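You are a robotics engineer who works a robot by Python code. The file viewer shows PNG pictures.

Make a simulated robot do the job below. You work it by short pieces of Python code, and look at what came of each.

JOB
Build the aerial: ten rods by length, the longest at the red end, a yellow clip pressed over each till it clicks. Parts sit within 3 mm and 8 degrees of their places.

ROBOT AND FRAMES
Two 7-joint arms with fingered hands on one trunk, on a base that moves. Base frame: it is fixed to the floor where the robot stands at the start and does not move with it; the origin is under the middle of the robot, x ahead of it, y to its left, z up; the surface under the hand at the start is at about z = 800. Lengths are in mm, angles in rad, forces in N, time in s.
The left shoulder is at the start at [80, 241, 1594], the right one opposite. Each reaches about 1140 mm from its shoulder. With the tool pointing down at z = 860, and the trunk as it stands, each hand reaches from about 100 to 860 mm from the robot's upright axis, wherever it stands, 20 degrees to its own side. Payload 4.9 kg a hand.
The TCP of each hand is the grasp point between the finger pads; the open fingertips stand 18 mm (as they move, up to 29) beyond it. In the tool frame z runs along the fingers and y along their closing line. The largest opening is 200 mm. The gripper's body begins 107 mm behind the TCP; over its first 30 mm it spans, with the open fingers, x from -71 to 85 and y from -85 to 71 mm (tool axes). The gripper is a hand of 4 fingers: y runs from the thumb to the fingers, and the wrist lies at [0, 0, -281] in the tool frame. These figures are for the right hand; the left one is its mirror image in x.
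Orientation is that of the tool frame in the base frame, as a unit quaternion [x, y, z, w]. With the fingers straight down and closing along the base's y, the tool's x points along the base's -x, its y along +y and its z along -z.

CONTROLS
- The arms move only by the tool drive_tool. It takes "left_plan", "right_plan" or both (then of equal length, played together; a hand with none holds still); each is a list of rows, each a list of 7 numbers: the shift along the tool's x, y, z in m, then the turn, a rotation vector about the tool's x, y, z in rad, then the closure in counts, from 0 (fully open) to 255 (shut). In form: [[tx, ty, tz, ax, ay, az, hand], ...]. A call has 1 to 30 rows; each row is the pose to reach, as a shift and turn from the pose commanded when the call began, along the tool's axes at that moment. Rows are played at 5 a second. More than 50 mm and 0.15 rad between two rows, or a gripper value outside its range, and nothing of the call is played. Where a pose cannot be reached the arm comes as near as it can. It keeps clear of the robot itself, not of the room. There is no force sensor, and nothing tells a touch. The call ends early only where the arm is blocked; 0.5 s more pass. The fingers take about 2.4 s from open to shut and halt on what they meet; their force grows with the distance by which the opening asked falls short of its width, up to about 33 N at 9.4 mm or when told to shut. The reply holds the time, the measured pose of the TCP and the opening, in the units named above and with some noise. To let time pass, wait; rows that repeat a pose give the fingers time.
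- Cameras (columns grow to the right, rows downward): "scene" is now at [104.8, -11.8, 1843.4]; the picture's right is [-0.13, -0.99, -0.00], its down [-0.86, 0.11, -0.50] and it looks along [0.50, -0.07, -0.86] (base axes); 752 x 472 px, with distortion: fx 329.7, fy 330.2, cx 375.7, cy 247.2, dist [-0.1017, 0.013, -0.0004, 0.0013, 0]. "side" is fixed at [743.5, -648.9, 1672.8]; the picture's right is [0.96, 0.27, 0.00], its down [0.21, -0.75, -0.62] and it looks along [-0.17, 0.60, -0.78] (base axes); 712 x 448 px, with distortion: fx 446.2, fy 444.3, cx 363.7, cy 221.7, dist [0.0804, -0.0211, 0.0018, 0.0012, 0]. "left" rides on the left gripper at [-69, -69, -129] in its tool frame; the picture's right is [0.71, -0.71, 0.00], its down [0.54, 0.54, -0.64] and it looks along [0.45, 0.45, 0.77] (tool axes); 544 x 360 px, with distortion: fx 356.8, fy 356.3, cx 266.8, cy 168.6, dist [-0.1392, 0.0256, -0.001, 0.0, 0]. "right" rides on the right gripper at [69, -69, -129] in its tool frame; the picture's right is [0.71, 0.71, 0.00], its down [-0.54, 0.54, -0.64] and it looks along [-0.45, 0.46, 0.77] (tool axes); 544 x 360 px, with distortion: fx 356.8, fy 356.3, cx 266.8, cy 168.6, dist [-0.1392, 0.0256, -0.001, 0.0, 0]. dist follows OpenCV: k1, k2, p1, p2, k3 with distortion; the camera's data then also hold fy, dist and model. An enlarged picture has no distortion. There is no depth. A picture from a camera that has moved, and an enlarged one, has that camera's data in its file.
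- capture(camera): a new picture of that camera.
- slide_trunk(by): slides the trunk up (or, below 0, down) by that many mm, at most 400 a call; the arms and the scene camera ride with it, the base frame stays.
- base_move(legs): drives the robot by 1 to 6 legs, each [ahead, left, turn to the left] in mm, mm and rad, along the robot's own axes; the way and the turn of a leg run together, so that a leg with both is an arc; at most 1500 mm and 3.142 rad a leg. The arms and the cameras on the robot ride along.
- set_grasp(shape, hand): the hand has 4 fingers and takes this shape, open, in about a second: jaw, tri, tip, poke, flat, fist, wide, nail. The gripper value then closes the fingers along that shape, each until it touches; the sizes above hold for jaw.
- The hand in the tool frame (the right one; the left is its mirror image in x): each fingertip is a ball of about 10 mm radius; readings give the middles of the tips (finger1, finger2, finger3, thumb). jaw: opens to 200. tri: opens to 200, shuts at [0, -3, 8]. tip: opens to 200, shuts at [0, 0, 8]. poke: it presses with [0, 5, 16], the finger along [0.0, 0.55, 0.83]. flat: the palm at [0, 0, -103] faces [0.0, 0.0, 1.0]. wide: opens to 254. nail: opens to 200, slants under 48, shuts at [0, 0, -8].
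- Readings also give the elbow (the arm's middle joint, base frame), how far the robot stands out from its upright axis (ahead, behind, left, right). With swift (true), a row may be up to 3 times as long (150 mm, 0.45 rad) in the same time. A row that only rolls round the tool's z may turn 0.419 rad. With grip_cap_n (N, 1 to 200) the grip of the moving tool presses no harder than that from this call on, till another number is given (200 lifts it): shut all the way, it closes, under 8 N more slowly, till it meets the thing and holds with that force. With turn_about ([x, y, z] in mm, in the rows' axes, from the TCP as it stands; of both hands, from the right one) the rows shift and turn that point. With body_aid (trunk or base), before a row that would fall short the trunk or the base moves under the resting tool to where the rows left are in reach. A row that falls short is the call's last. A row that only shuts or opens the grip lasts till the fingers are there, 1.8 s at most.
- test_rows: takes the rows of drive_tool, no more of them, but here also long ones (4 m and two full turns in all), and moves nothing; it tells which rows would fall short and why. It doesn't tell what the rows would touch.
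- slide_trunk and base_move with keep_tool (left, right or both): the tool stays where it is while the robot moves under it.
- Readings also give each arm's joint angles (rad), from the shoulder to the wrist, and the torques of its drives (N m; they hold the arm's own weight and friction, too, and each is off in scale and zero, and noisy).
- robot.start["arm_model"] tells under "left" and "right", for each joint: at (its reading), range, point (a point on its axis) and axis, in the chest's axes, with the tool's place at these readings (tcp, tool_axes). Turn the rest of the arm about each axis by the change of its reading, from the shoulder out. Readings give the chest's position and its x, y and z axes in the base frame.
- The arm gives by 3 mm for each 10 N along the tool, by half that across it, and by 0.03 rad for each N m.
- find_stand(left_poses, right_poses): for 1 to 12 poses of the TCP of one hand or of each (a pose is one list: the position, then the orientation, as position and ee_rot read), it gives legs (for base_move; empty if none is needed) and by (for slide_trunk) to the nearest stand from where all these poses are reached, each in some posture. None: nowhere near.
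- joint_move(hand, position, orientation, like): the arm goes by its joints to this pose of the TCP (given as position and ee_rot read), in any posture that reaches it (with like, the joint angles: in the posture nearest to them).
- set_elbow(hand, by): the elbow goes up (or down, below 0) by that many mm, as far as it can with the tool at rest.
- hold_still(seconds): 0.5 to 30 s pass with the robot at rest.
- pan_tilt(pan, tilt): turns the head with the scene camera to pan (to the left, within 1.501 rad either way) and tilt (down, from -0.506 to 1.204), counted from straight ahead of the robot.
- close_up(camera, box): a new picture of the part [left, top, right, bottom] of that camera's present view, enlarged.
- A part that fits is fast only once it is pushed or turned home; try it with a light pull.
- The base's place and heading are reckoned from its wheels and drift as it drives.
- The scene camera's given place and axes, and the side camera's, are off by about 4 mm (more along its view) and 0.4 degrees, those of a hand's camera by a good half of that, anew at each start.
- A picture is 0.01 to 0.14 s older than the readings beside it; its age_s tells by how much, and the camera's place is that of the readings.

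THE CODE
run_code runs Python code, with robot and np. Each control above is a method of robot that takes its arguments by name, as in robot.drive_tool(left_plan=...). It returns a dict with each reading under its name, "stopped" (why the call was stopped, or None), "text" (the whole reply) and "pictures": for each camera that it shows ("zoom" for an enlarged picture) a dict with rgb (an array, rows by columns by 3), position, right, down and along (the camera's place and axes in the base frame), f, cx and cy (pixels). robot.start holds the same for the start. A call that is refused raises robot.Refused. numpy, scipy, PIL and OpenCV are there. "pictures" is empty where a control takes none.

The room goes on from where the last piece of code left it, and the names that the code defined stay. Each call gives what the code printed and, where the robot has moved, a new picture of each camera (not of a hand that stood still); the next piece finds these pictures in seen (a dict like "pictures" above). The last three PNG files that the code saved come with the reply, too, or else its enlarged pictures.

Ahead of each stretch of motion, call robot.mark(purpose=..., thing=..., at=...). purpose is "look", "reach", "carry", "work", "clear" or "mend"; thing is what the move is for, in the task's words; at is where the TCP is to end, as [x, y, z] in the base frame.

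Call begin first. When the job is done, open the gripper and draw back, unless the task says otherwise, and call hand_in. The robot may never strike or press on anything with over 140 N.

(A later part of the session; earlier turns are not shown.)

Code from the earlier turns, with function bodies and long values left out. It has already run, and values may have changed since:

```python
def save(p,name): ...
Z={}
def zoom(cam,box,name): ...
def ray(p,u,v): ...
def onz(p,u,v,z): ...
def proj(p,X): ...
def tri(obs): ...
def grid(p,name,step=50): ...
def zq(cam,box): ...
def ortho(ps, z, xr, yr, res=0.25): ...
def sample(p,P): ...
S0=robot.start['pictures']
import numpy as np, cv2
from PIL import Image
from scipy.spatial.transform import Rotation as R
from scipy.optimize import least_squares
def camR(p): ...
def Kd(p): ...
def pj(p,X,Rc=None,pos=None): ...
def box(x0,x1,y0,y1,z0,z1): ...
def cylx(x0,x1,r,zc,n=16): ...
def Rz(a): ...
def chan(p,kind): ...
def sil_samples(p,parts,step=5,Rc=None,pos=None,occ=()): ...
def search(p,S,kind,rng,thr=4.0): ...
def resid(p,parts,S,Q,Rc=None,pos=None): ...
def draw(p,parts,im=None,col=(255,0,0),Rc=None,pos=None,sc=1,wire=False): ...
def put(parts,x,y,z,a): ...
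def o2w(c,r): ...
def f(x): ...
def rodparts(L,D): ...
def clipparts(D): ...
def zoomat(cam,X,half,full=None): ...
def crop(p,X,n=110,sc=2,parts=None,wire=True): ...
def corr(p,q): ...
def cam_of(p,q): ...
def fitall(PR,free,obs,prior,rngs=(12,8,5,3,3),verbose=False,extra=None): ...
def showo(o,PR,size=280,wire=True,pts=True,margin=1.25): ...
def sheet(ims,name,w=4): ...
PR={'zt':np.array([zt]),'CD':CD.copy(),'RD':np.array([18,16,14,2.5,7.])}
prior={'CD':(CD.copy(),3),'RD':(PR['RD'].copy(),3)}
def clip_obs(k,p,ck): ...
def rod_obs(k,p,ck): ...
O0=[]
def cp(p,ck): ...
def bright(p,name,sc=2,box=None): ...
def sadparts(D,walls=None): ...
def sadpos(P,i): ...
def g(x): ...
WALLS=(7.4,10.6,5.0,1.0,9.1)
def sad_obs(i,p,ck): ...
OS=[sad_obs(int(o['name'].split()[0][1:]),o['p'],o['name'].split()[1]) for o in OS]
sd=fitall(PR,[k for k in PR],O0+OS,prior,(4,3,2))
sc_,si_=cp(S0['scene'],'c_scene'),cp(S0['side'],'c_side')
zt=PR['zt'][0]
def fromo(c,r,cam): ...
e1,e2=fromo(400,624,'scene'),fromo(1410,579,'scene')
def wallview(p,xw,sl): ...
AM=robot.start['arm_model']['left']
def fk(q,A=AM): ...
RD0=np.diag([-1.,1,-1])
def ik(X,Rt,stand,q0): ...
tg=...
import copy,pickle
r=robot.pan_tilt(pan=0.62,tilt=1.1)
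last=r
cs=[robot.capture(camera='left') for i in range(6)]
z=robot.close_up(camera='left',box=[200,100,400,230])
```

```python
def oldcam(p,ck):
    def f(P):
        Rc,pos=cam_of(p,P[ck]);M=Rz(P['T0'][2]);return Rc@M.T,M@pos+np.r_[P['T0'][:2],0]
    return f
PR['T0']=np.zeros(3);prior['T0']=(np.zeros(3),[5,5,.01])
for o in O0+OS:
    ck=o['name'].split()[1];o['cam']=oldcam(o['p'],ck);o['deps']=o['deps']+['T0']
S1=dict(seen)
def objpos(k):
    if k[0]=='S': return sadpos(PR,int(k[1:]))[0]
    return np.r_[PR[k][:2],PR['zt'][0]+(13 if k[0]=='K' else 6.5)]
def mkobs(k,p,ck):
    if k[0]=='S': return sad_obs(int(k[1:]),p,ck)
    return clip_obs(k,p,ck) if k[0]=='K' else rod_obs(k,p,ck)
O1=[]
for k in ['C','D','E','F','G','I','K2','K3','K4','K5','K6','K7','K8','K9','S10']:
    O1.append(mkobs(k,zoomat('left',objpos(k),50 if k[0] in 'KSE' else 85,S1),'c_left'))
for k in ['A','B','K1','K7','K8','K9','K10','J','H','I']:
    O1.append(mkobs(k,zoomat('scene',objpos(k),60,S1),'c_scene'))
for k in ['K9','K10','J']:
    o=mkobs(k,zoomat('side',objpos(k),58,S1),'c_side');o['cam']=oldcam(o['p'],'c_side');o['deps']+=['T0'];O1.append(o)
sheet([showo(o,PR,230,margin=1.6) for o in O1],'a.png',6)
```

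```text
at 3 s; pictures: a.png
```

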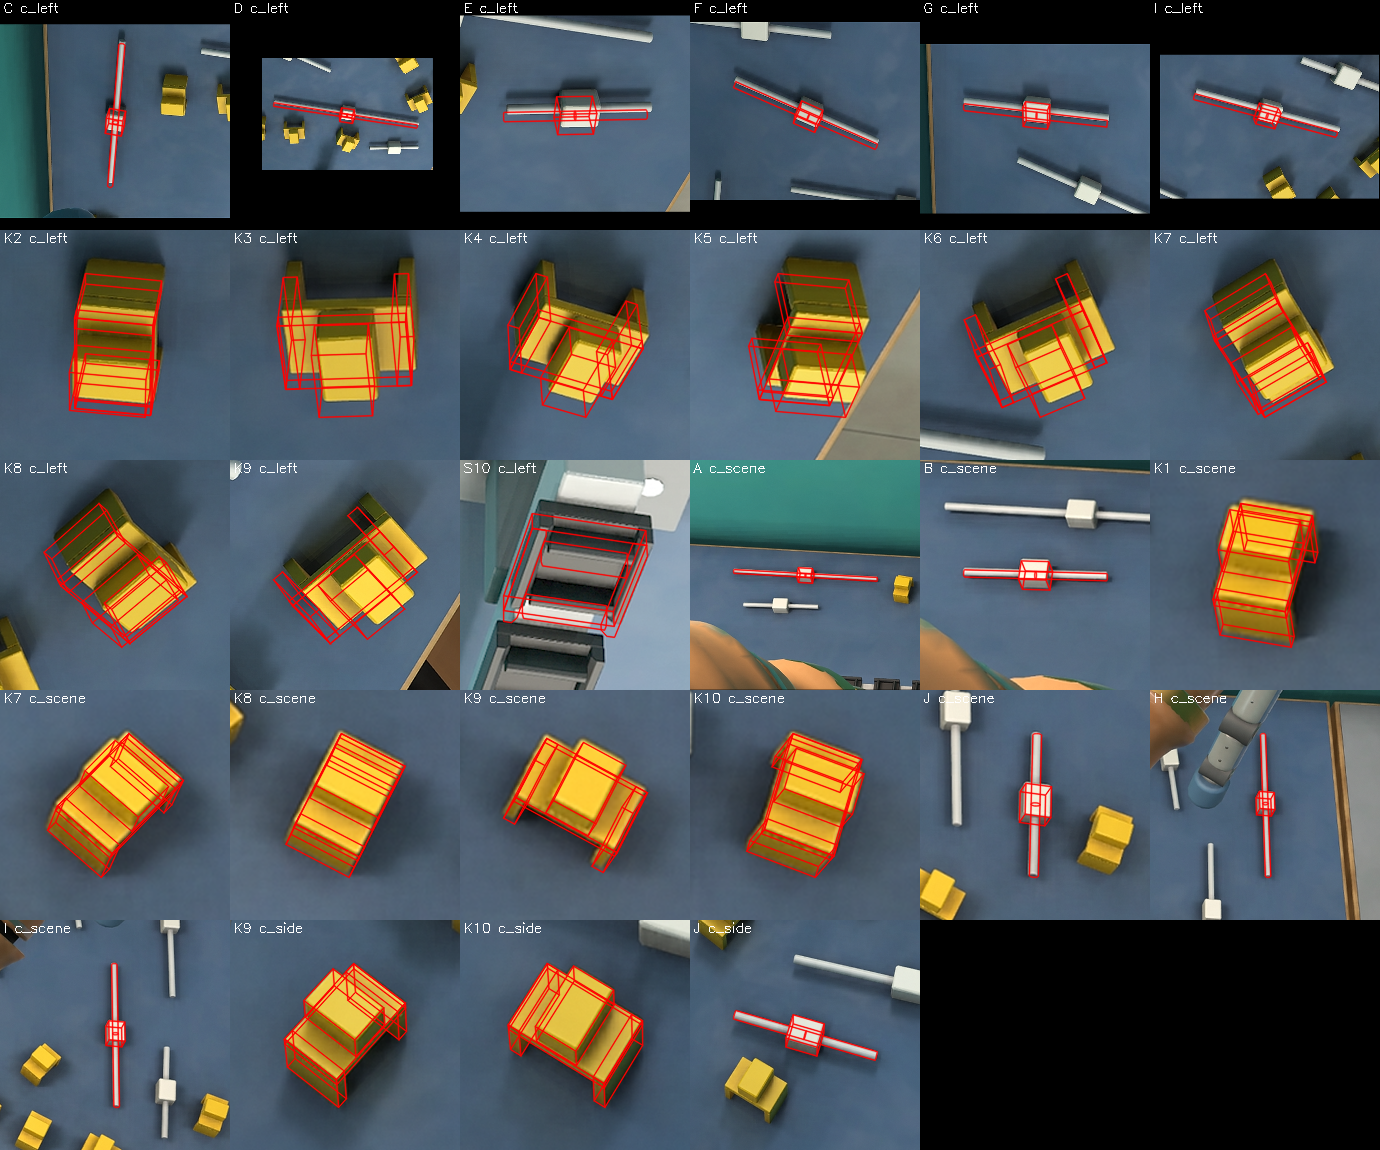

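```python
def shotcam(p,ck,nk,old=False):
    def f(P):
        Rc,pos=cam_of(p,P[ck]+P[nk])
        if old:
            M=Rz(P['T0'][2]);return Rc@M.T,M@pos+np.r_[P['T0'][:2],0]
        return Rc,pos
    return f
def addshot(nk,s=(.7,.002)):
    if nk not in PR: PR[nk]=np.zeros(6);prior[nk]=(np.zeros(6),[s[0]]*3+[s[1]]*3)
for grp,tag,old in ((O0+OS,'0',True),(O1,'1',False)):
    for o in grp:
        ck=o['name'].split()[1]
        if ck in('c_left','c_scene'):
            nk='n'+tag+ck;addshot(nk);o['cam']=shotcam(o['p'],ck,nk,old);o['deps']=o['deps']+[nk]
pr2=dict(prior);pr2['n1c_left']=(np.zeros(6),[4]*3+[.01]*3)
fitall(PR,['n1c_left','n1c_scene'],O1,pr2,(15,10,6,4))
sd=fitall(PR,[k for k in PR],O0+OS+O1,prior,(4,3,2))
np.set_printoptions(precision=4)
for k in PR: print(k,PR[k],sd[k][:3].round(1))
sheet([showo(o,PR,230,margin=1.3) for o in O1[:18]],'a.png',6)
```

```text
zt [802.6431] [1.5]
CD [27.4995 17.8121 16.9421  2.9526  3.0709 11.5309 17.4069  9.8312] [0.1 0.1 0.1]
RD [17.2532 13.3538 12.6716  2.2771  6.6078] [0.1 0.1 0.2]
c_scene [ 4.2125 -2.6718 -2.2    -0.0002  0.0025 -0.007 ] [1.5 1.4 2.1]
c_side [-1.8856 -2.0094 -2.2645  0.0018  0.0014 -0.0031] [1.4 1.1 1.8]
c_right [ 2.1435 -0.9492  2.2945  0.0058  0.0002 -0.0009] [1.  1.  1.3]
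c_left [-0.8426 -0.5971 -1.1049 -0.0021 -0.001   0.    ] [1.1 1.  1.3]
K1 [849.769  122.7308  -0.0715] [1.6 1.9 0. ]
K2 [811.0989 -67.7171   1.7317] [1.4 1.6 0. ]
K3 [763.5239 -77.8322   0.3198] [1.4 1.5 0. ]
K4 [689.2277 -83.5817  -0.0869] [1.3 1.5 0. ]
K5 [564.8155  11.0659   1.7223] [1.5 1.6 0. ]
K6 [ 624.9731 -172.0652    0.8064] [1.3 1.3 0. ]
K7 [ 665.0433 -219.0169   -0.6605] [1.2 1.3 0. ]
K8 [ 605.2613 -215.7866   -0.3883] [1.2 1.3 0. ]
K9 [ 594.6777 -269.1713    1.1555] [1.2 1.2 0. ]
K10 [ 638.1841 -358.3229   -0.2724] [1.2 1.2 0. ]
A [856.6756 246.1838   1.6306 175.8323] [1.8 2.1 0. ]
B [809.7383 265.7177   1.6641  89.4575] [1.8 2.1 0. ]
C [854.5688 -27.4269   1.6173 159.8033] [1.5 1.7 0. ]
D [ 702.3588 -123.932     0.0953  194.4445] [1.3 1.4 0. ]
E [619.1052 -84.1138   0.3062  68.8629] [1.4 1.4 0. ]
F [ 800.0075 -187.513    -0.1747  115.0046] [1.3 1.4 0. ]
G [ 848.4791 -238.5008    0.1683  101.9275] [1.3 1.4 0. ]
H [ 814.1862 -325.6203    0.0318  143.464 ] [1.3 1.3 0. ]
I [ 702.284  -279.9277    0.0343  128.656 ] [1.2 1.3 0. ]
J [ 654.8124 -322.4047   -0.0196   78.9905] [1.2 1.2 0. ]
boom [683.8909 171.5153 868.4441   1.6305  41.8145] [1.6 1.8 1.4]
SD [28.0902 25.0936  4.1475  3.0249  1.7597] [0.1 0.1 0.1]
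T0 [ 0.3709  0.0765 -0.0024] [1.1 1.4 0. ]
n0c_scene [ 0.1017 -0.3179  0.0753  0.0001 -0.0004 -0.0012] [0.7 0.7 0.6]
n0c_left [-0.0527 -0.1976 -0.4386  0.0006  0.0001 -0.0009] [0.7 0.6 0.6]
n1c_left [-0.1728  0.0378  0.3363 -0.0018 -0.0007  0.0009] [0.7 0.6 0.6]
n1c_scene [ 0.2711  0.0814 -0.1426 -0.0001  0.0009 -0.0001] [0.7 0.7 0.6]
at 3 s; pictures: a.png
```

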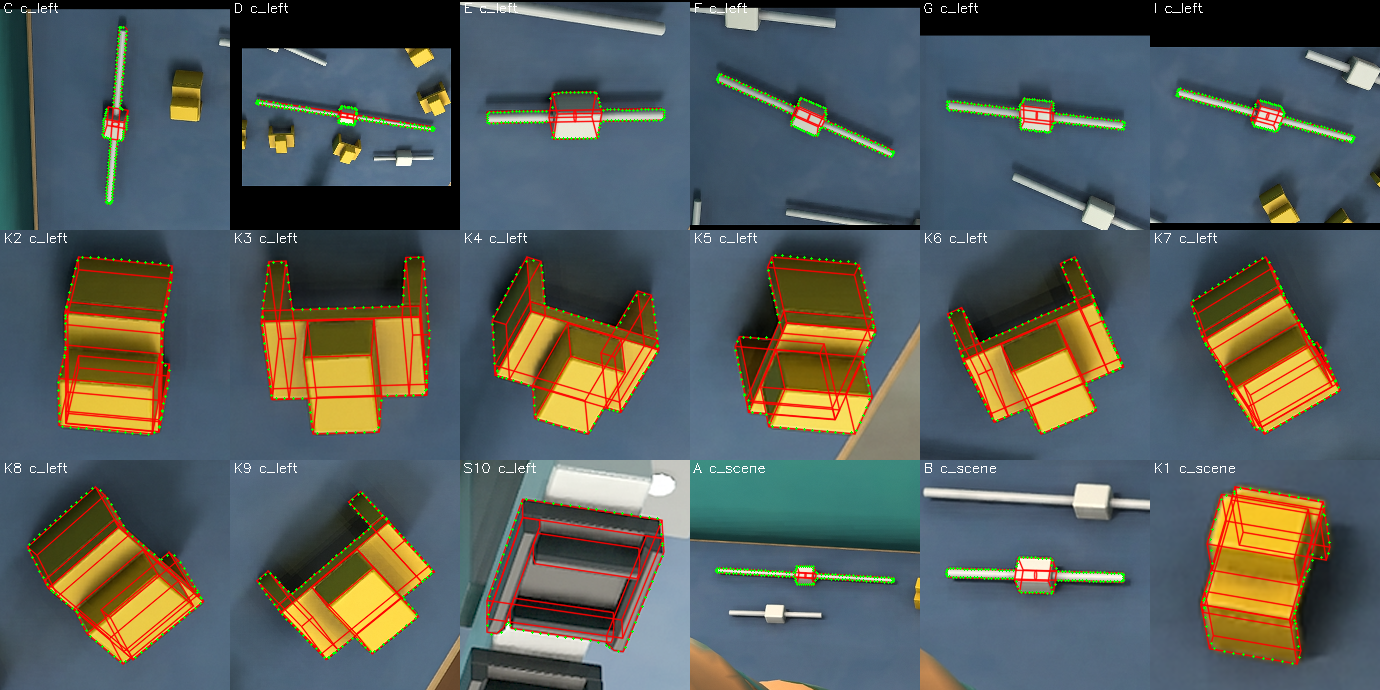

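```python
lib3=r'''
from scipy.interpolate import BSpline
from scipy.spatial.transform import Slerp
RD0=np.diag([-1.,1,-1])
def Rt(psi): return Rz(psi)@RD0
def yawof(M): 
    N=M@RD0;return np.arctan2(N[1,0]-N[0,1],N[0,0]+N[1,1])
def tiltof(M): return R.from_matrix(M@Rt(yawof(M)).T).as_rotvec()
def meas(r): return np.array(r['left_position'],float),R.from_quat(r['left_ee_rot']).as_matrix()
LOG=[]
def play(poses,hs,cap=None,quiet=False):
    """poses: list of (pos,R) in the commanded frame"""
    p0,R0=ST['p'],ST['R']
    rows=[list(map(float,np.r_[R0.T@(p-p0)/1000,R.from_matrix(R0.T@M).as_rotvec(),h])) for (p,M),h in zip(poses,hs)]
    kw={} if cap is None else {'grip_cap_n':cap}
    r=robot.drive_tool(left_plan=rows,**kw)
    ST['p'],ST['R'],ST['h']=poses[-1][0].copy(),poses[-1][1].copy(),hs[-1];ST['r']=r
    pm,Rm=meas(r);LOG.append(dict(p=ST['p'].copy(),R=ST['R'].copy(),h=hs[-1],r={k:v for k,v in r.items() if k!='pictures'},cam={k:v for k,v in r['pictures'].get('left',{}).items() if k!='rgb'}))
    if not quiet: print('t',r['time_s'],'rows',len(rows),'cmd',ST['p'].round(1),'err',(pm-ST['p']).round(1),np.round(R.from_matrix(Rm@ST['R'].T).as_rotvec(),4),'gap',r['left_finger_gap'],'stopped',r['stopped'])
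    if r['stopped']: print(r['text']);raise RuntimeError('stopped: '+str(r['stopped']))
    return r
def sm(s): s=np.clip(s,0,1);return s*s*(3-2*s)
def path(ctrl,R1,h1=None,vmax=42,rot=(0,1),hand=(0,1),nmin=2,wmax=0.135,p0=None,R0=None,h0=None):
    p0=ST['p'] if p0 is None else p0;R0=ST['R'] if R0 is None else R0;h0=ST['h'] if h0 is None else h0
    C=np.array([p0]+list(ctrl),float);k=min(3,len(C)-1)
    kn=np.r_[np.zeros(k),np.linspace(0,1,len(C)-k+1),np.ones(k)]
    P=BSpline(kn,C,k)(np.linspace(0,1,600));s=np.r_[0,np.cumsum(np.linalg.norm(np.diff(P,axis=0),axis=1))]
    w=R.from_matrix(R1@R0.T).as_rotvec();h1=h0 if h1 is None else h1
    for n in range(nmin,31):
        t=np.arange(n+1)/n;u=0.75*sm(t)+0.25*t
        Q=np.stack([np.interp(u*s[-1],s,P[:,i]) for i in range(3)],1) if s[-1]>1e-6 else np.tile(C[-1],(n+1,1))
        tr=np.clip((t-rot[0])/(rot[1]-rot[0]),0,1);a=0.5*sm(tr)+0.5*tr
        if np.linalg.norm(np.diff(Q,axis=0),axis=1).max()<=vmax and np.diff(a).max()*np.linalg.norm(w)<=wmax: break
    else: raise RuntimeError('too long')
    hs=h0+(h1-h0)*np.clip((t-hand[0])/(hand[1]-hand[0]),0,1)
    return [(Q[i],R.from_rotvec(w*a[i]).as_matrix()@R0) for i in range(1,n+1)],[float(x) for x in hs[1:]]
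def move(ctrl,R1,h1=None,cap=None,**kw):
    P,H=path(ctrl,R1,h1,**kw);return play(P,H,cap)
'''
open('lib3.py','w').write(lib3);exec(lib3)
ST={'p':np.array([786.3,-279.5,1052.5]),'R':Rt(-0.5035),'h':0.}
np.set_printoptions(precision=3)
k='D';zt=PR['zt'][0]
goal=np.r_[PR[k][:2],zt+11.3+12.4+48];psi=PR[k][2]-np.pi/4
P,H=path([goal+[20,-35,90],goal],Rt(psi),212,hand=(0,.8),nmin=11)
for (p,M),h in zip(P,H): print(p,round(yawof(M),2),round(h))
robot.mark(purpose='reach',thing='longest rod',at=list(map(float,goal-[0,0,48])))
r=play(P,H);print(r['text'])
```

```text
[ 782.29  -271.942 1046.909] -0.51 24
[ 775.31  -258.799 1036.857] -0.53 48
[ 766.136 -241.555 1022.953] -0.55 72
[ 755.57  -221.744 1005.771] -0.57 96
[ 744.421 -200.915  985.931] -0.59 120
[ 733.488 -180.59   964.187] -0.61 145
[ 723.518 -162.178  941.535] -0.63 169
[ 715.137 -146.838  919.32 ] -0.65 193
[ 708.76  -135.302  899.301] -0.66 212
[ 704.527 -127.748  883.573] -0.68 212
[ 702.359 -123.932  874.343] -0.69 212
t 6.8 rows 11 cmd [ 702.4 -123.9  874.3] err [-0.2 -0.6  0.3] [-0.003  0.003  0.005] gap 34.1 stopped None
time_s: 6.8
left_position: [702.2, -124.5, 874.6]
left_ee_rot: [0.336, 0.942, -0.002, -0.001]
left_finger_gap: 34.1
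left_shape: jaw
left_fingertips: [[-26.5, -0.4, 8.0], [0.7, 27.0, 8.4], [26.4, -0.1, 7.2], [-0.3, -27.4, 7.9]]
left_joint angles: [-0.155, -0.042, 0.084, 1.742, 0.007, -1.698, 1.461]
left_joint torques: [-0.29, 14.46, -0.44, 13.1, 0.35, 0.04, -0.01]
left_elbow: [353.9, 104.4, 1144.4]
right_position: [466.2, -792.2, 1061.4]
right_ee_rot: [0.249, 0.968, 0.001, -0.001]
right_finger_gap: 199.8
right_shape: jaw
right_fingertips: [[109.3, 0.7, 8.2], [-0.4, 109.2, 8.3], [-109.8, 0.6, 8.2], [-0.2, -109.6, 7.4]]
right_joint angles: [0.997, 0.517, -0.799, 1.625, 0.396, -1.97, -1.677]
right_joint torques: [-1.1, 25.1, 5.1, 11.9, 0.21, -0.08, -0.06]
right_elbow: [149.2, -550.6, 1217.8]
left joints allow a turn about the tool's z of: [4.363, -1.396]
trunk travel left (down, up): [-611.0, 229.0]
robot x, y, heading: [143.6, -56.6, -0.505]
stands out: [753.0, 300.0, 328.0, 611.0]
chest position: [149.9, -61.6, 1595.0]
chest axes: [[0.8765, -0.4813, -0.0032], [0.4813, 0.8766, 0.0011], [0.0023, -0.0026, 1.0]]
head pan, tilt: [0.621, 1.1]
at 7 s; pictures: scene, left, side
```

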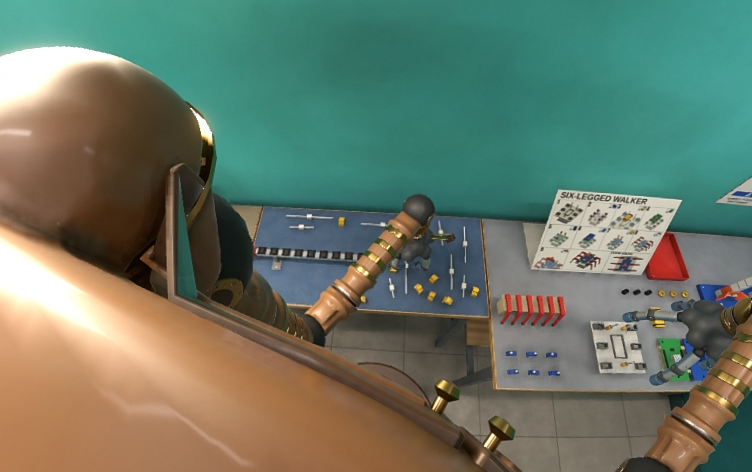

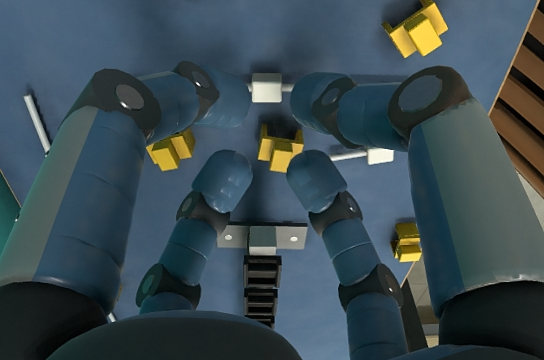

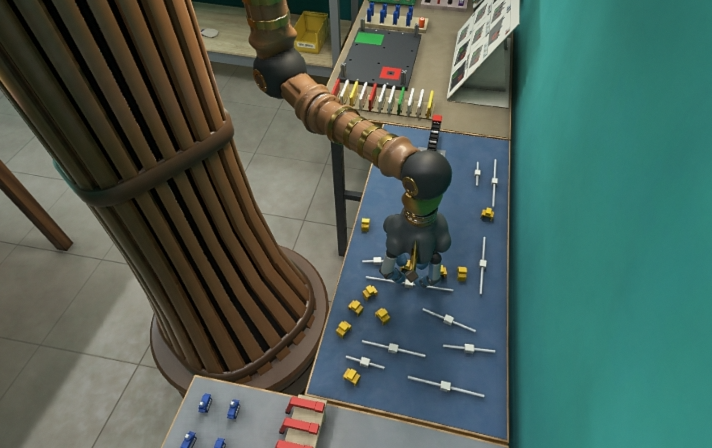

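```python
S2=dict(seen)
zoom('side',[360,220,470,295],'f1');zoom('left',[130,40,400,250],'f2');zoom('scene',[385,205,475,285],'f3')
print({k:v for k,v in S2['left'].items() if k!='rgb'})
```

```text
{'position': array([ 712. , -222.9, 1005.3]), 'right': array([-0.995, -0.101,  0.005]), 'down': array([-0.075,  0.763,  0.642]), 'along': array([-0.069,  0.638, -0.767]), 'f': 356.8, 'cx': 266.8, 'cy': 168.6, 'fy': 356.3, 'dist': array([-0.139,  0.026, -0.001,  0.   ,  0.   ]), 'model': 'radial', 'age_s': 0.015}
at 7 s; pictures: f1.png, f2.png, f3.png
```

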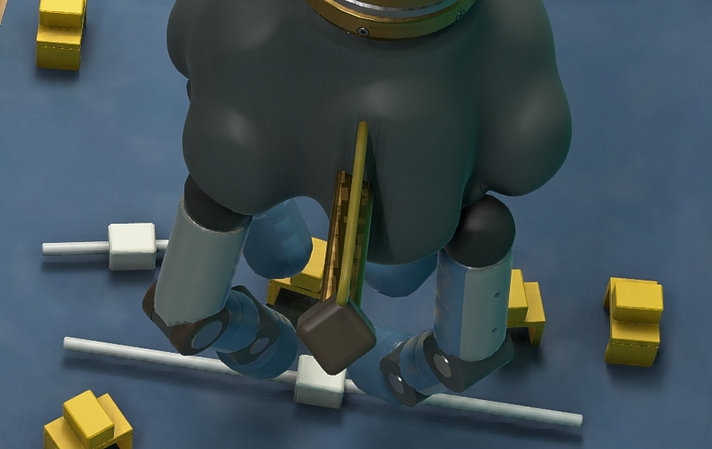

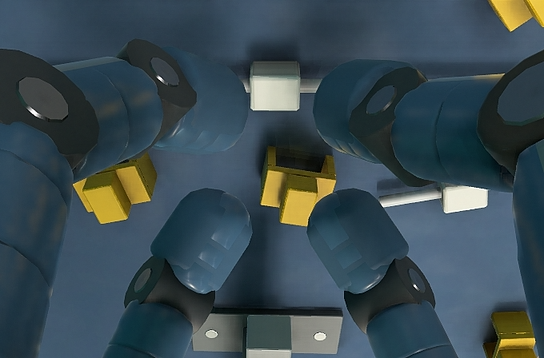

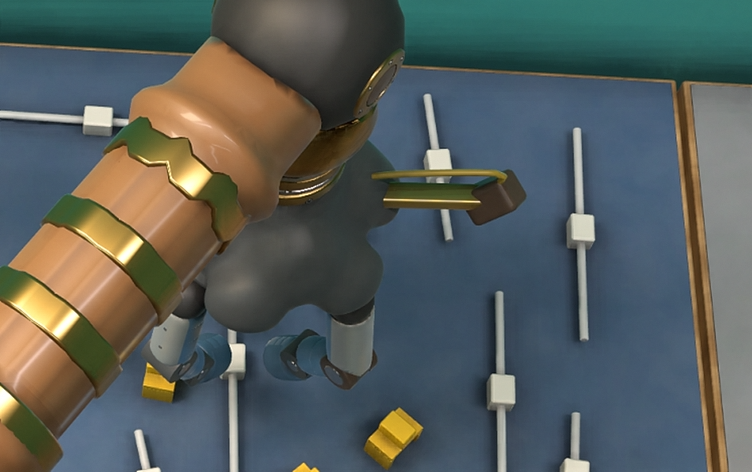

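```python
def mount_est():
    ps=[];Rs=[]
    L=[(robot.start,S0['left']),(last,S1['left'])]+[(l['r'],l['cam']) for l in LOG if l['cam']]
    for r,c in L:
        pm,Rm=meas(r);ps.append(Rm.T@(c['position']-pm));Rs.append(camR(c)@Rm)
    ps=np.array(ps);Rs=R.from_matrix(np.array(Rs));m=Rs.mean()
    return ps,m.as_matrix(),(Rs*m.inv()).as_rotvec()
ps,MR,dv=mount_est();print(ps,MR,dv)
MP=np.array([-69.,-69,-129.3])
def toolcam(p,q=None):
    q=PR['c_left'] if q is None else q
    base=dict(position=MP,right=MR[0],down=MR[1],along=MR[2])
    Rc,pos=cam_of(base,q)
    # zoom pictures keep the camera's axes?
    p2={k:v for k,v in p.items() if k!='_R'};p2['right'],p2['down'],p2['along']=Rc;p2['position']=pos;return p2
print(Z['f2']['along'],S2['left']['along'])
tc=toolcam(S2['left'])
def onplane(p,u,v,ax,val):
    o,d=ray(p,u,v);return o+d*(val-o[ax])/d[ax]
print('PIP',onplane(tc,130,96,1,-11),onplane(tc,420,97,0,-11))
print('DIP',onplane(tc,199,77,1,-10),onplane(tc,331,96,0,-10))
print('far DIP',onplane(tc,186,204,0,-10),onplane(tc,351,204,1,-10))
print('far PIP',onplane(tc,152,283,0,-11),onplane(tc,388,287,1,-11))
def ball(c,r=10,n=200):
    i=np.arange(n)+.5;ph=np.arccos(1-2*i/n);th=np.pi*(1+5**.5)*i
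    return np.array(c)+r*np.stack([np.cos(th)*np.sin(ph),np.sin(th)*np.sin(ph),np.cos(ph)],1)
tz=toolcam(Z['f2'])
im=draw(tz,[ball(c) for c in [(-27,0,8),(27,0,8),(0,27,8),(0,-27,8)]],sc=2)
Image.fromarray((255*(im/255.)**0.6).astype(np.uint8)).save('a.png')
```

```text
[[ -68.5    -68.837 -131.438]
 [ -69.85   -71.42  -130.673]] [[ 0.706 -0.708 -0.002]
 [ 0.541  0.542 -0.643]
 [ 0.456  0.453  0.766]] [[-0.001  0.001 -0.   ]
 [ 0.001 -0.001  0.   ]]
[-0.069  0.638 -0.767] [-0.069  0.638 -0.767]
PIP [-64.288 -11.    -45.38 ] [-11.    -66.552 -48.716]
DIP [-46.808 -10.     -7.197] [-10.    -41.76  -15.435]
far DIP [-10.     46.849  -8.704] [ 47.546 -10.     -8.297]
far PIP [-11.     59.513 -48.12 ] [ 61.618 -11.    -49.366]
at 7 s; pictures: a.png
```

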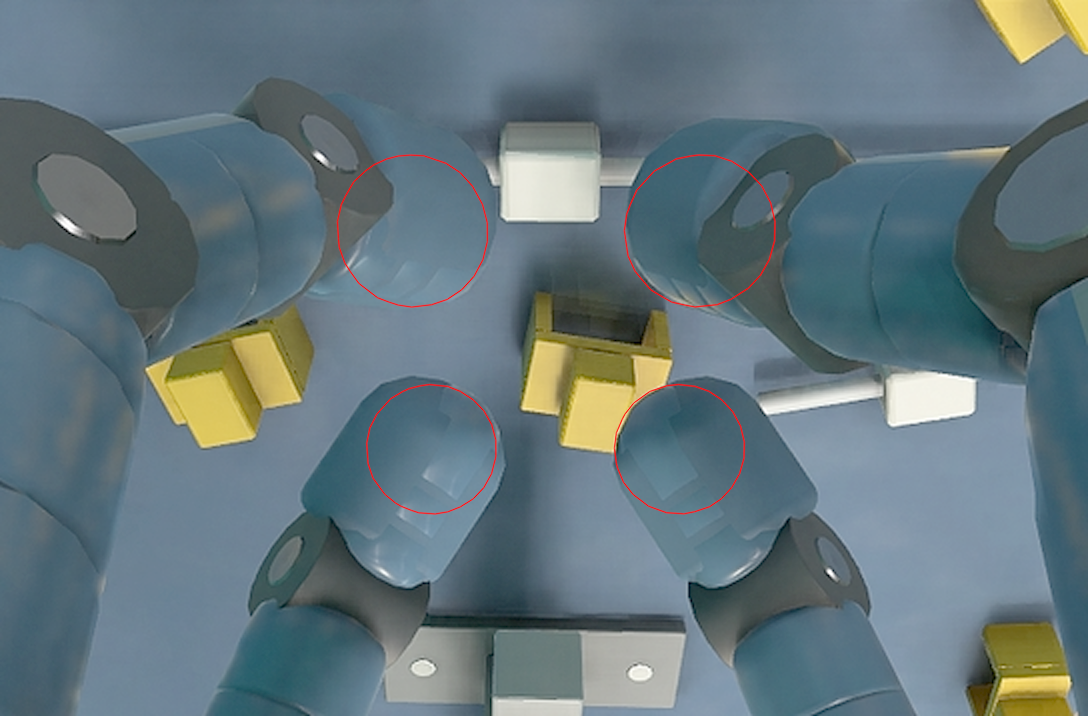

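```python
def finger_pts(r):
    # centre-line samples (tool frame) and radii
    out=[]
    for name,d in (('+x',(1,0)),('+y',(0,1)),('-x',(-1,0)),('th',(0,-1))):
        if name=='th': J=[(r,8),(42+(r-27)*.8,-15),(66+(r-27)*.35,-48),(55,-105)]
        else: J=[(r,8),(47+(r-27)*.85,-8.3+(r-27)*.1),(61+(r-27)*.35,-48),(55,-105)]
        J=np.array(J,float)
        for a,b in zip(J[:-1],J[1:]):
            for t in np.linspace(0,1,12): 
                q=a+t*(b-a);out.append([q[0]*d[0],q[0]*d[1],q[1]])
    return np.array(out)
def boxdist(P,lo,hi): return np.linalg.norm(np.maximum(np.maximum(lo-P,P-hi),0),axis=1)
def objdist(Pw,parts,x,y,z,a):
    L=(Pw-[x,y,z])@Rz(a);return min(boxdist(L,V.min(0),V.max(0)).min() for V in parts)
CDn=np.array([28,18,17,3,3,12,18,10.]);RDn=np.array([18,14,13,2.5,6.5])
ROD=list('DACHIFGBJE');CL=['K%d'%i for i in range(1,11)]
def clear_table(k,pos,M,r,others):
    Pw=finger_pts(r)@M.T+pos;res={}
    for o in others:
        if o==k: continue
        parts=clipparts(CDn) if o[0]=='K' else rodparts(PR[o][3],RDn)
        d=objdist(Pw,parts,PR[o][0],PR[o][1],PR['zt'][0],PR[o][2])-10
        if d<8: res[o]=round(d,1)
    b=PR['boom'];d=objdist(Pw,[box(-210,230,-13,13,-22,5),box(-175,-140,-40,40,-70,-60)],b[0],b[1],b[2],b[3])-10
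    if d<10: res['boom']=round(d,1)
    d=(929-0.058*Pw[:,1]-Pw[:,0]).min()-10
    if d<25: res['wall']=round(d,1)
    return {a:float(b) for a,b in res.items()}
for k in ROD+CL:
    if k[0]=='K': 
        for a in (PR[k][2]-np.radians(135),PR[k][2]+np.radians(45)):
            az=(np.degrees(a)-45+180)%360-180
            print(k,'cam az',round(az),clear_table(k,np.r_[PR[k][:2],zt+14+8],Rt(a),29.5,ROD+CL),end='   ')
        print()
    else:
        a=PR[k][2]-np.pi/4-(np.pi if k in 'ABC' else 0)
        print(k,'cam az',round(np.degrees(a)-45),clear_table(k,np.r_[PR[k][:2],zt+11.5+8],Rt(a),25,ROD+CL))
def camd(p,f):
    Rc,pos=f(PR);p2={k:v for k,v in p.items() if k!='_R'};p2['right'],p2['down'],p2['along']=Rc;p2['position']=pos;return p2
v_sc0=camd(S0['scene'],shotcam(S0['scene'],'c_scene','n0c_scene',True));v_si=camd(S0['side'],oldcam(S0['side'],'c_side'))
v_sc1=camd(S2['scene'],shotcam(S2['scene'],'c_scene','n1c_scene'));v_l1=camd(S1['left'],shotcam(S1['left'],'c_left','n1c_left'));v_r0=camd(S0['right'],oldcam(S0['right'],'c_right'))
for nm,(pa,pb) in {'sc0-side':(v_sc0,v_si),'sc1-side':(v_sc1,v_si),'r0-sc1':(v_r0,v_sc1)}.items():
    best=[]
    for sl in(-.04,-.05,-.06,-.07,-.08):
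        for xw in range(916,944,2):
            a,m1=wallview(pa,xw,sl);b,m2=wallview(pb,xw,sl);m=cv2.erode((m1*m2).astype(np.uint8),np.ones((21,21)),borderValue=0)>0
            best.append((round(float(np.corrcoef(np.clip(a[m],-.02,.02),np.clip(b[m],-.02,.02))[0,1]),3),xw,sl))
    print(nm,sorted(best)[::-1][:4])
```

```text
D cam az -85 {'K4': -0.1}
A cam az -177 {'wall': 5.3}
C cam az -177 {'K2': -5.0, 'wall': 22.8}
H cam az -88 {}
I cam az -88 {}
F cam az -100 {}
G cam az -80 {}
B cam az -175 {'A': 4.2}
J cam az -91 {'I': 6.1, 'K10': -5.4}
E cam az -72 {}
K1 cam az 176 {'wall': 13.0}   K1 cam az -4 {'wall': 13.0}   
K2 cam az -81 {'C': 6.5, 'K3': 7.2}   K2 cam az 99 {'C': 7.7, 'K3': 7.2}   
K3 cam az -162 {'D': 2.4, 'K2': 4.2, 'boom': 0.1}   K3 cam az 18 {'D': 2.4, 'K2': 5.2, 'boom': 2.6}   
K4 cam az 175 {'D': -2.0}   K4 cam az -5 {'D': -0.5}   
K5 cam az -81 {}   K5 cam az 99 {}   
K6 cam az -134 {'D': -0.6, 'K8': -3.6}   K6 cam az 46 {'D': -0.6, 'K8': -3.6}   
K7 cam az 142 {'K8': -1.7}   K7 cam az -38 {'K8': -1.7}   
K8 cam az 158 {'K7': 6.2, 'K9': 5.1}   K8 cam az -22 {'K7': 6.2, 'K9': 6.7}   
K9 cam az -114 {'K8': 6.3}   K9 cam az 66 {'K8': 6.3}   
K10 cam az 164 {'J': -0.3}   K10 cam az -16 {'J': -0.6}   
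sc0-side [(0.744, 928, -0.06), (0.702, 930, -0.06), (0.701, 926, -0.06), (0.666, 930, -0.07)]
sc1-side [(0.595, 928, -0.06), (0.561, 930, -0.06), (0.551, 926, -0.06), (0.543, 930, -0.07)]
r0-sc1 [(0.313, 942, -0.04), (0.311, 940, -0.04), (0.296, 940, -0.05), (0.296, 938, -0.05)]
at 7 s; pictures: none, as the robot has not moved
```

```python
lib4=r'''
_sil=sil_samples
def sil_samples(p,parts,step=5,Rc=None,pos=None,occ=()):
    S=_sil(p,parts,step,Rc,pos,occ)
    if '_mask' in p and len(S):
        S=S[p['_mask'][S[:,5].round().astype(int),S[:,4].round().astype(int)]==0]
    return S
def handmask(p,r,rad=13.0):
    t=toolcam(p);m=np.zeros(p['rgb'].shape[:2],np.uint8);Rc=camR(t)
    t.pop('dist',None)
    F=finger_pts(r)
    for i,X in enumerate(F):
        C=Rc@(X-t['position'])
        if C[2]<25: continue
        rr=rad+(1.5 if i%36>=6 else 0)+(2 if i%36>=20 else 0)
        B=ball(X,rr,60);Cb=(B-t['position'])@Rc.T
        if Cb[:,2].min()<8: continue
        u=pj(t,B,Rc,t['position'])
        cv2.fillConvexPoly(m,cv2.convexHull(np.clip(u,-9000,9000).astype(np.int32)),1)
    # palm
    yy=(np.arange(m.shape[0])-t['cy'])/t['f'];m[yy>0.40]=1
    p['_mask']=m;return m
def tipr(r=None):
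    r=r or ST['r'];return float(np.mean(np.linalg.norm(np.array(r['left_fingertips'])[:,:2],axis=1)))
NS=[1]
def shot(keys,zoom_half=None):
    """full hand picture + enlargements of the given parts"""
    NS[0]+=1;nk='n%dc_left'%NS[0];addshot(nk)
    full=robot.capture(camera='left')['pictures']['left'];LOG[-1]['cam']={k:v for k,v in full.items() if k!='rgb'};LOG[-1]['nk']=nk
    r=tipr();handmask(full,r);out=[]
    for k in keys:
        X=objpos(k);d=np.linalg.norm(X-full['position']);u=pj(full,X)
        if not(0<u[0]<544 and -10<u[1]<330): continue
        size=(PR[k][3]/2+10) if k[0] not in 'KS' else 38
        half=int(np.clip(356*size/d,45,200))
        p=zoomat('left',X,half,{'left':full});handmask(p,r)
        o=mkobs(k,p,'c_left');o['cam']=shotcam(p,'c_left',nk);o['deps']=o['deps']+[nk];o['name']=k+' n%d'%NS[0];o['nk']=nk;out.append(o)
    return full,nk,out
def toolpose(full,nk=None):
    """tool pose as seen through the camera data"""
    Rc=camR(full);pos=full['position']
    if nk: Rc,pos=cam_of(full,PR[nk])
    Rm=Rc.T@MR;return pos-Rm@MP,Rm
'''
open('lib4.py','w').write(lib4);exec(lib4)
full,nk,O2=shot(['D','K4','K6','K3','K5','S10','S9'])
ps,MR,dv=mount_est();print(ps,dv)
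MP=np.array([-69.3,-69.4,-130.5])
fitall(PR,[nk],O2,prior,(6,4))
sd=fitall(PR,[k for k in PR],O0+OS+O1+O2,prior,(3,2))
for k in ['zt','c_left',nk,'D','K4','boom','T0']: print(k,PR[k],sd[k][:3].round(1))
print(toolpose(full),toolpose(full,nk)[0])
im=full['rgb'].copy();im[full['_mask']>0]=im[full['_mask']>0]//2+[60,0,0]
Image.fromarray(im).save('b.png')
sheet([showo(o,PR,300,margin=1.2) for o in O2],'a.png',4)
zt=PR['zt'][0]
for tau in (0,4,6,8):
  for dx in (0,1):
    a=PR['D'][2];ax=np.array([np.cos(a),np.sin(a),0]);M=R.from_rotvec(ax*np.radians(tau)).as_matrix()@Rt(a-np.pi/4)
    c=np.r_[PR['D'][:2],zt+max(11.5,10.5+17*np.sin(np.radians(tau)))]+ax*dx
    print(tau,dx,clear_table('D',c-M@[0,0,8],M,24,ROD+CL))
```

```text
[[ -68.5    -68.837 -131.438]
 [ -69.85   -71.42  -130.673]
 [ -69.791  -70.565 -130.426]] [[-0.001  0.001 -0.   ]
 [ 0.    -0.001  0.   ]
 [ 0.001  0.     0.   ]]
zt [802.092] [1.4]
c_left [-1.231 -0.554 -1.184 -0.002 -0.001  0.   ] [1.  1.  1.3]
n2c_left [-0.051  0.042 -0.45  -0.001 -0.     0.   ] [0.6 0.5 0.5]
D [ 702.48  -123.397    0.096  194.65 ] [1.1 1.2 0. ]
K4 [689.334 -82.993  -0.086] [1.2 1.3 0. ]
boom [683.934 172.357 867.952   1.631  41.861] [1.4 1.5 1.3]
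T0 [ 0.237  0.214 -0.002] [1.  1.3 0. ]
(array([ 701.859, -125.641,  874.583]), array([[-0.774,  0.633, -0.003],
       [ 0.633,  0.774, -0.003],
       [ 0.001, -0.004, -1.   ]])) [ 701.94  -125.824  875.005]
0 0 {'K4': 0.4}
0 1 {'K4': 0.3}
4 0 {'K4': 2.1}
4 1 {'K4': 1.8}
6 0 {'K4': 2.8}
6 1 {'K4': 2.2}
8 0 {'K4': 3.1}
8 1 {'K4': 2.5}
at 7 s; pictures: b.png, a.png
```

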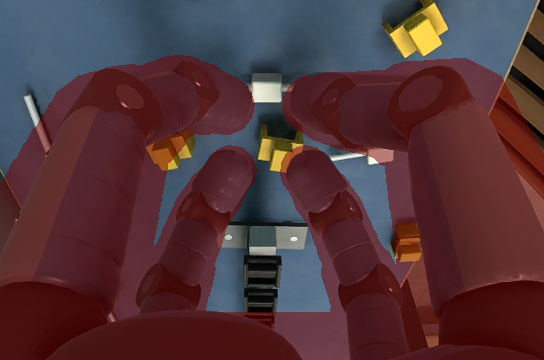

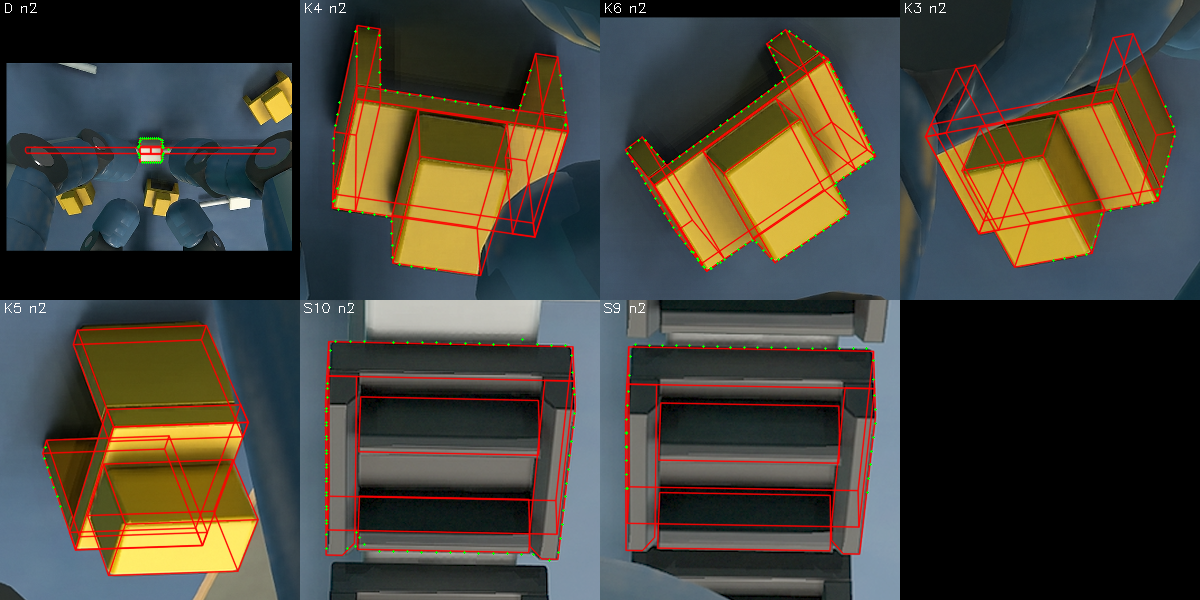

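```python
lib5=r'''
def cnt(gap): return 255*(1-gap/200.)
def setoff(full,nk):
    p,M=toolpose(full,nk);ST['dp']=ST['p']-p;ST['dR']=ST['R']@M.T;ST['act']=(p,M)
    print('cmd-actual',ST['dp'].round(2),np.round(R.from_matrix(ST['dR']).as_rotvec(),4))
def C(p,M=None): return p+ST['dp'] if M is None else (p+ST['dp'],ST['dR']@M)
'''
open('lib5.py','w').write(lib5);exec(lib5)
setoff(full,nk)
a=PR['D'][2];ax=np.array([np.cos(a),np.sin(a),0]);M=R.from_rotvec(ax*np.radians(6)).as_matrix()@Rt(a-np.pi/4)
c=np.r_[PR['D'][:2],zt+12.3];G=(c-M@[0,0,8],M)
pc,Mc=C(*G)
r=move([pc+[0,0,25],pc],Mc,cnt(28),vmax=16,rot=(0,.6),hand=(0,.5),nmin=5)
print(r['left_fingertips'],r['pictures'].keys())
full,nk,O3=shot(['D','K4','K6','K3','K5','S10','E'])
fitall(PR,[nk],O3,prior,(6,4,2));print(PR[nk]);setoff(full,nk);print('to goal',G[0]-ST['act'][0],R.from_matrix(G[1]@ST['act'][1].T).as_rotvec())
zoom('left',[170,70,370,220],'f2');zoom('side',[360,240,470,310],'f1')
```

```text
cmd-actual [ 0.42  1.89 -0.66] [ 0.002 -0.003 -0.005]
t 8.3 rows 5 cmd [ 703.  -122.3  821.7] err [-0.6  0.   0.8] [ 0.007 -0.001  0.003] gap 27.6 stopped None
[[-22.4, 0.2, 6.9], [-0.2, 22.1, 8.2], [22.6, -0.1, 6.3], [-0.2, -23.2, 7.5]] dict_keys([])
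[-0.887 -0.082 -1.654  0.    -0.001  0.   ]
cmd-actual [ 1.14  1.17 -1.8 ] [-0.006  0.002 -0.001]
to goal [ 0.717 -0.723 -1.134] [-0.008  0.005  0.004]
at 8 s; pictures: scene, left, side, f2.png, f1.png
```

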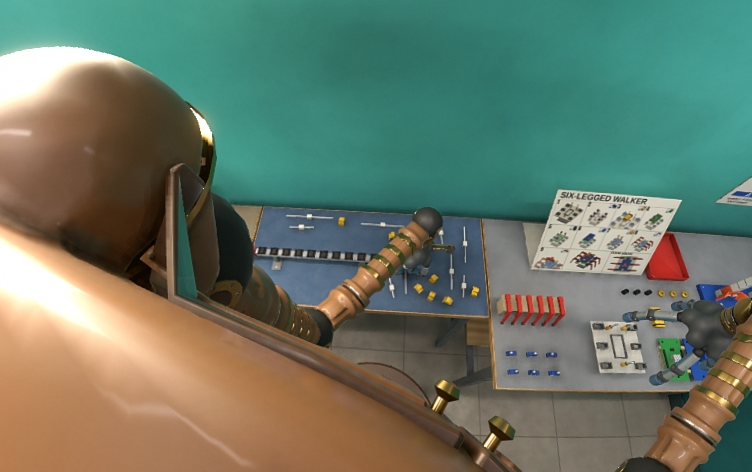

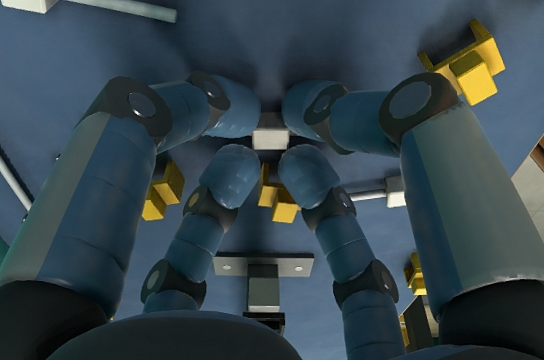

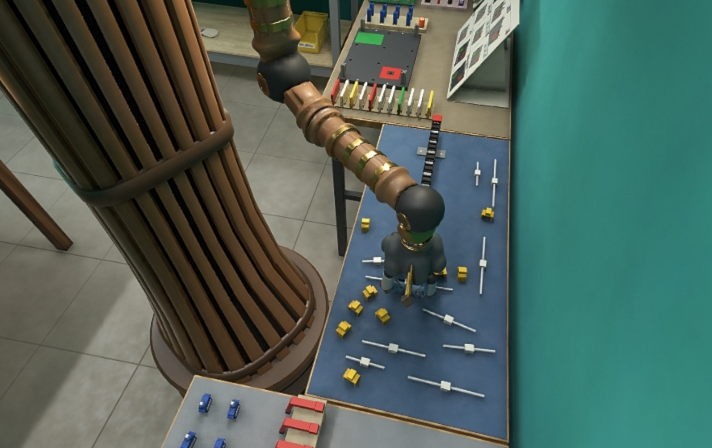

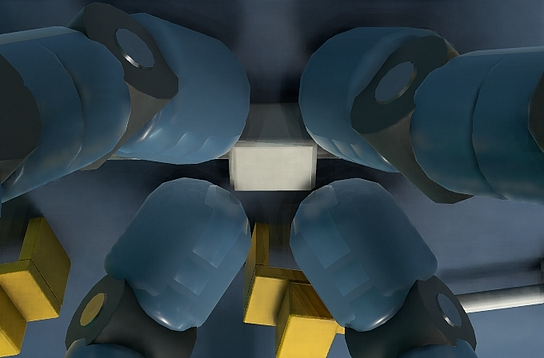

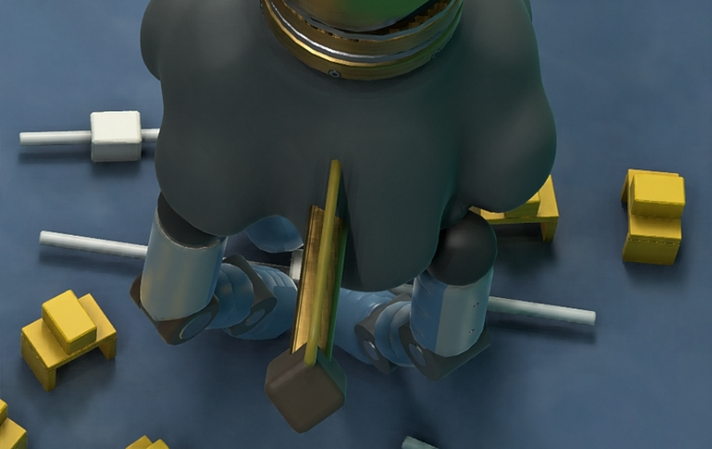

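```python
def overlay(p,nk,keys,name,sc=2,tips=True,extra=None):
    Rc,pos=cam_of(p,PR['c_left']+PR[nk]);im=None
    for k in keys: im=draw(p,mkobs(k,p,'c_left')['parts'](PR),im,Rc=Rc,pos=pos,sc=sc,wire=True)
    if tips: im=draw(toolcam(p),[ball(c) for c in ST['r']['left_fingertips']],im,(0,255,0),sc=sc)
    if extra is not None: im=draw(toolcam(p),extra,im,(255,255,0),sc=sc,wire=True)
    Image.fromarray((255*(im/255.)**0.65).astype(np.uint8)).save(name)
overlay(Z['f2'],nk,['D','K4'],'a.png')
sheet([showo(o,PR,300,margin=1.2) for o in O3],'b.png',4)
print(toolpose(full)[0],meas(r)[0],r['left_joint torques'])
ps,_,dv=mount_est();print(ps,dv)
```

```text
[ 700.645 -122.352  822.404] [ 702.4 -122.3  822.5] [0.59, 16.83, -1.47, 12.44, 0.16, -0.09, -0.03]
[[ -68.5    -68.837 -131.438]
 [ -69.85   -71.42  -130.673]
 [ -69.791  -70.565 -130.426]
 [ -67.793  -70.624 -130.473]] [[-0.001  0.001 -0.   ]
 [ 0.001 -0.001  0.   ]
 [ 0.001 -0.     0.001]
 [-0.001  0.001 -0.   ]]
at 8 s; pictures: a.png, b.png
```

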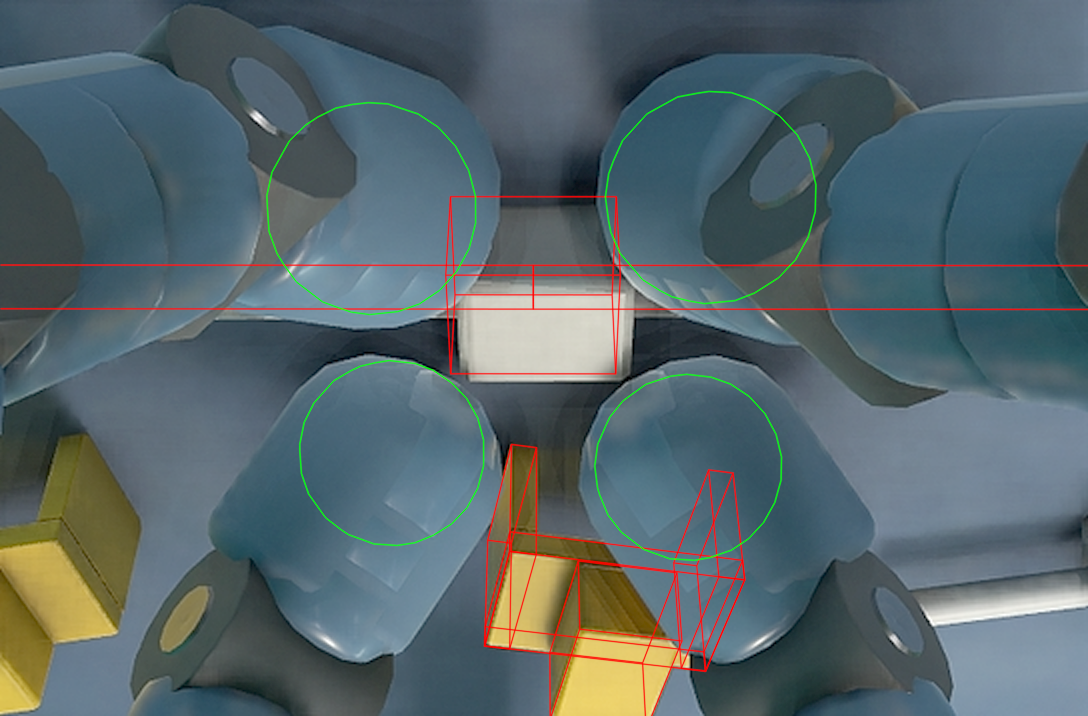

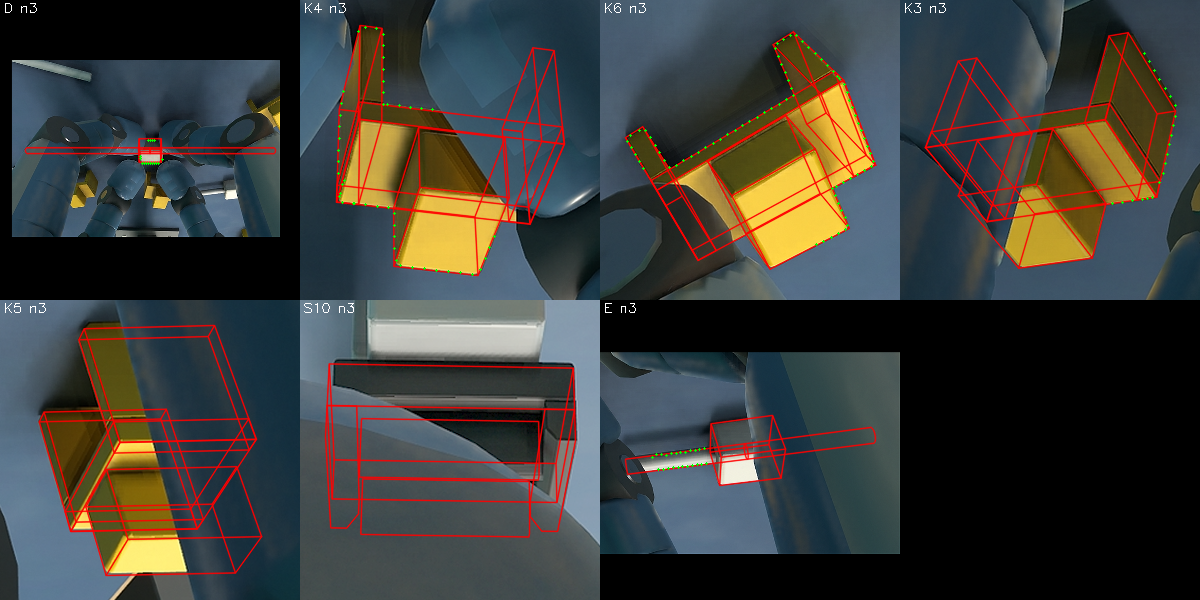

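```python
r=play([(ST['p'],ST['R'])],[255.],cap=12);print(r['left_fingertips'])
p=zq('left',[170,70,370,220]);save(p,'a.png')
robot.mark(purpose='carry',thing='longest rod',at=list(map(float,sadpos(PR,1)[0]+[0,0,20])))
r=move([ST['p']+[0,0,45]],ST['R'],vmax=18,nmin=4);print(r['left_fingertips'])
zoom('left',[170,70,370,220],'f2');zoom('side',[350,220,470,310],'f1')
Image.fromarray(np.hstack([p['rgb'],Z['f2']['rgb']])).save('a.png')
```

```text
t 9.0 rows 1 cmd [ 703.  -122.3  821.7] err [ 0.  -0.2  1.3] [0.003 0.001 0.002] gap 13.7 stopped None
[[-17.3, 0.4, 9.0], [-0.2, 19.4, 9.5], [19.2, -0.6, 9.6], [0.1, -18.6, 8.9]]
t 10.2 rows 4 cmd [ 703.  -122.3  866.7] err [-1.1 -0.1  2.4] [ 0.002 -0.001  0.002] gap 16.2 stopped None
[[-13.7, 0.3, 5.1], [1.2, 13.0, 5.8], [13.1, 1.1, 6.0], [0.2, -14.5, 5.3]]
at 10 s; pictures: scene, left, side, f2.png, f1.png, a.png
```

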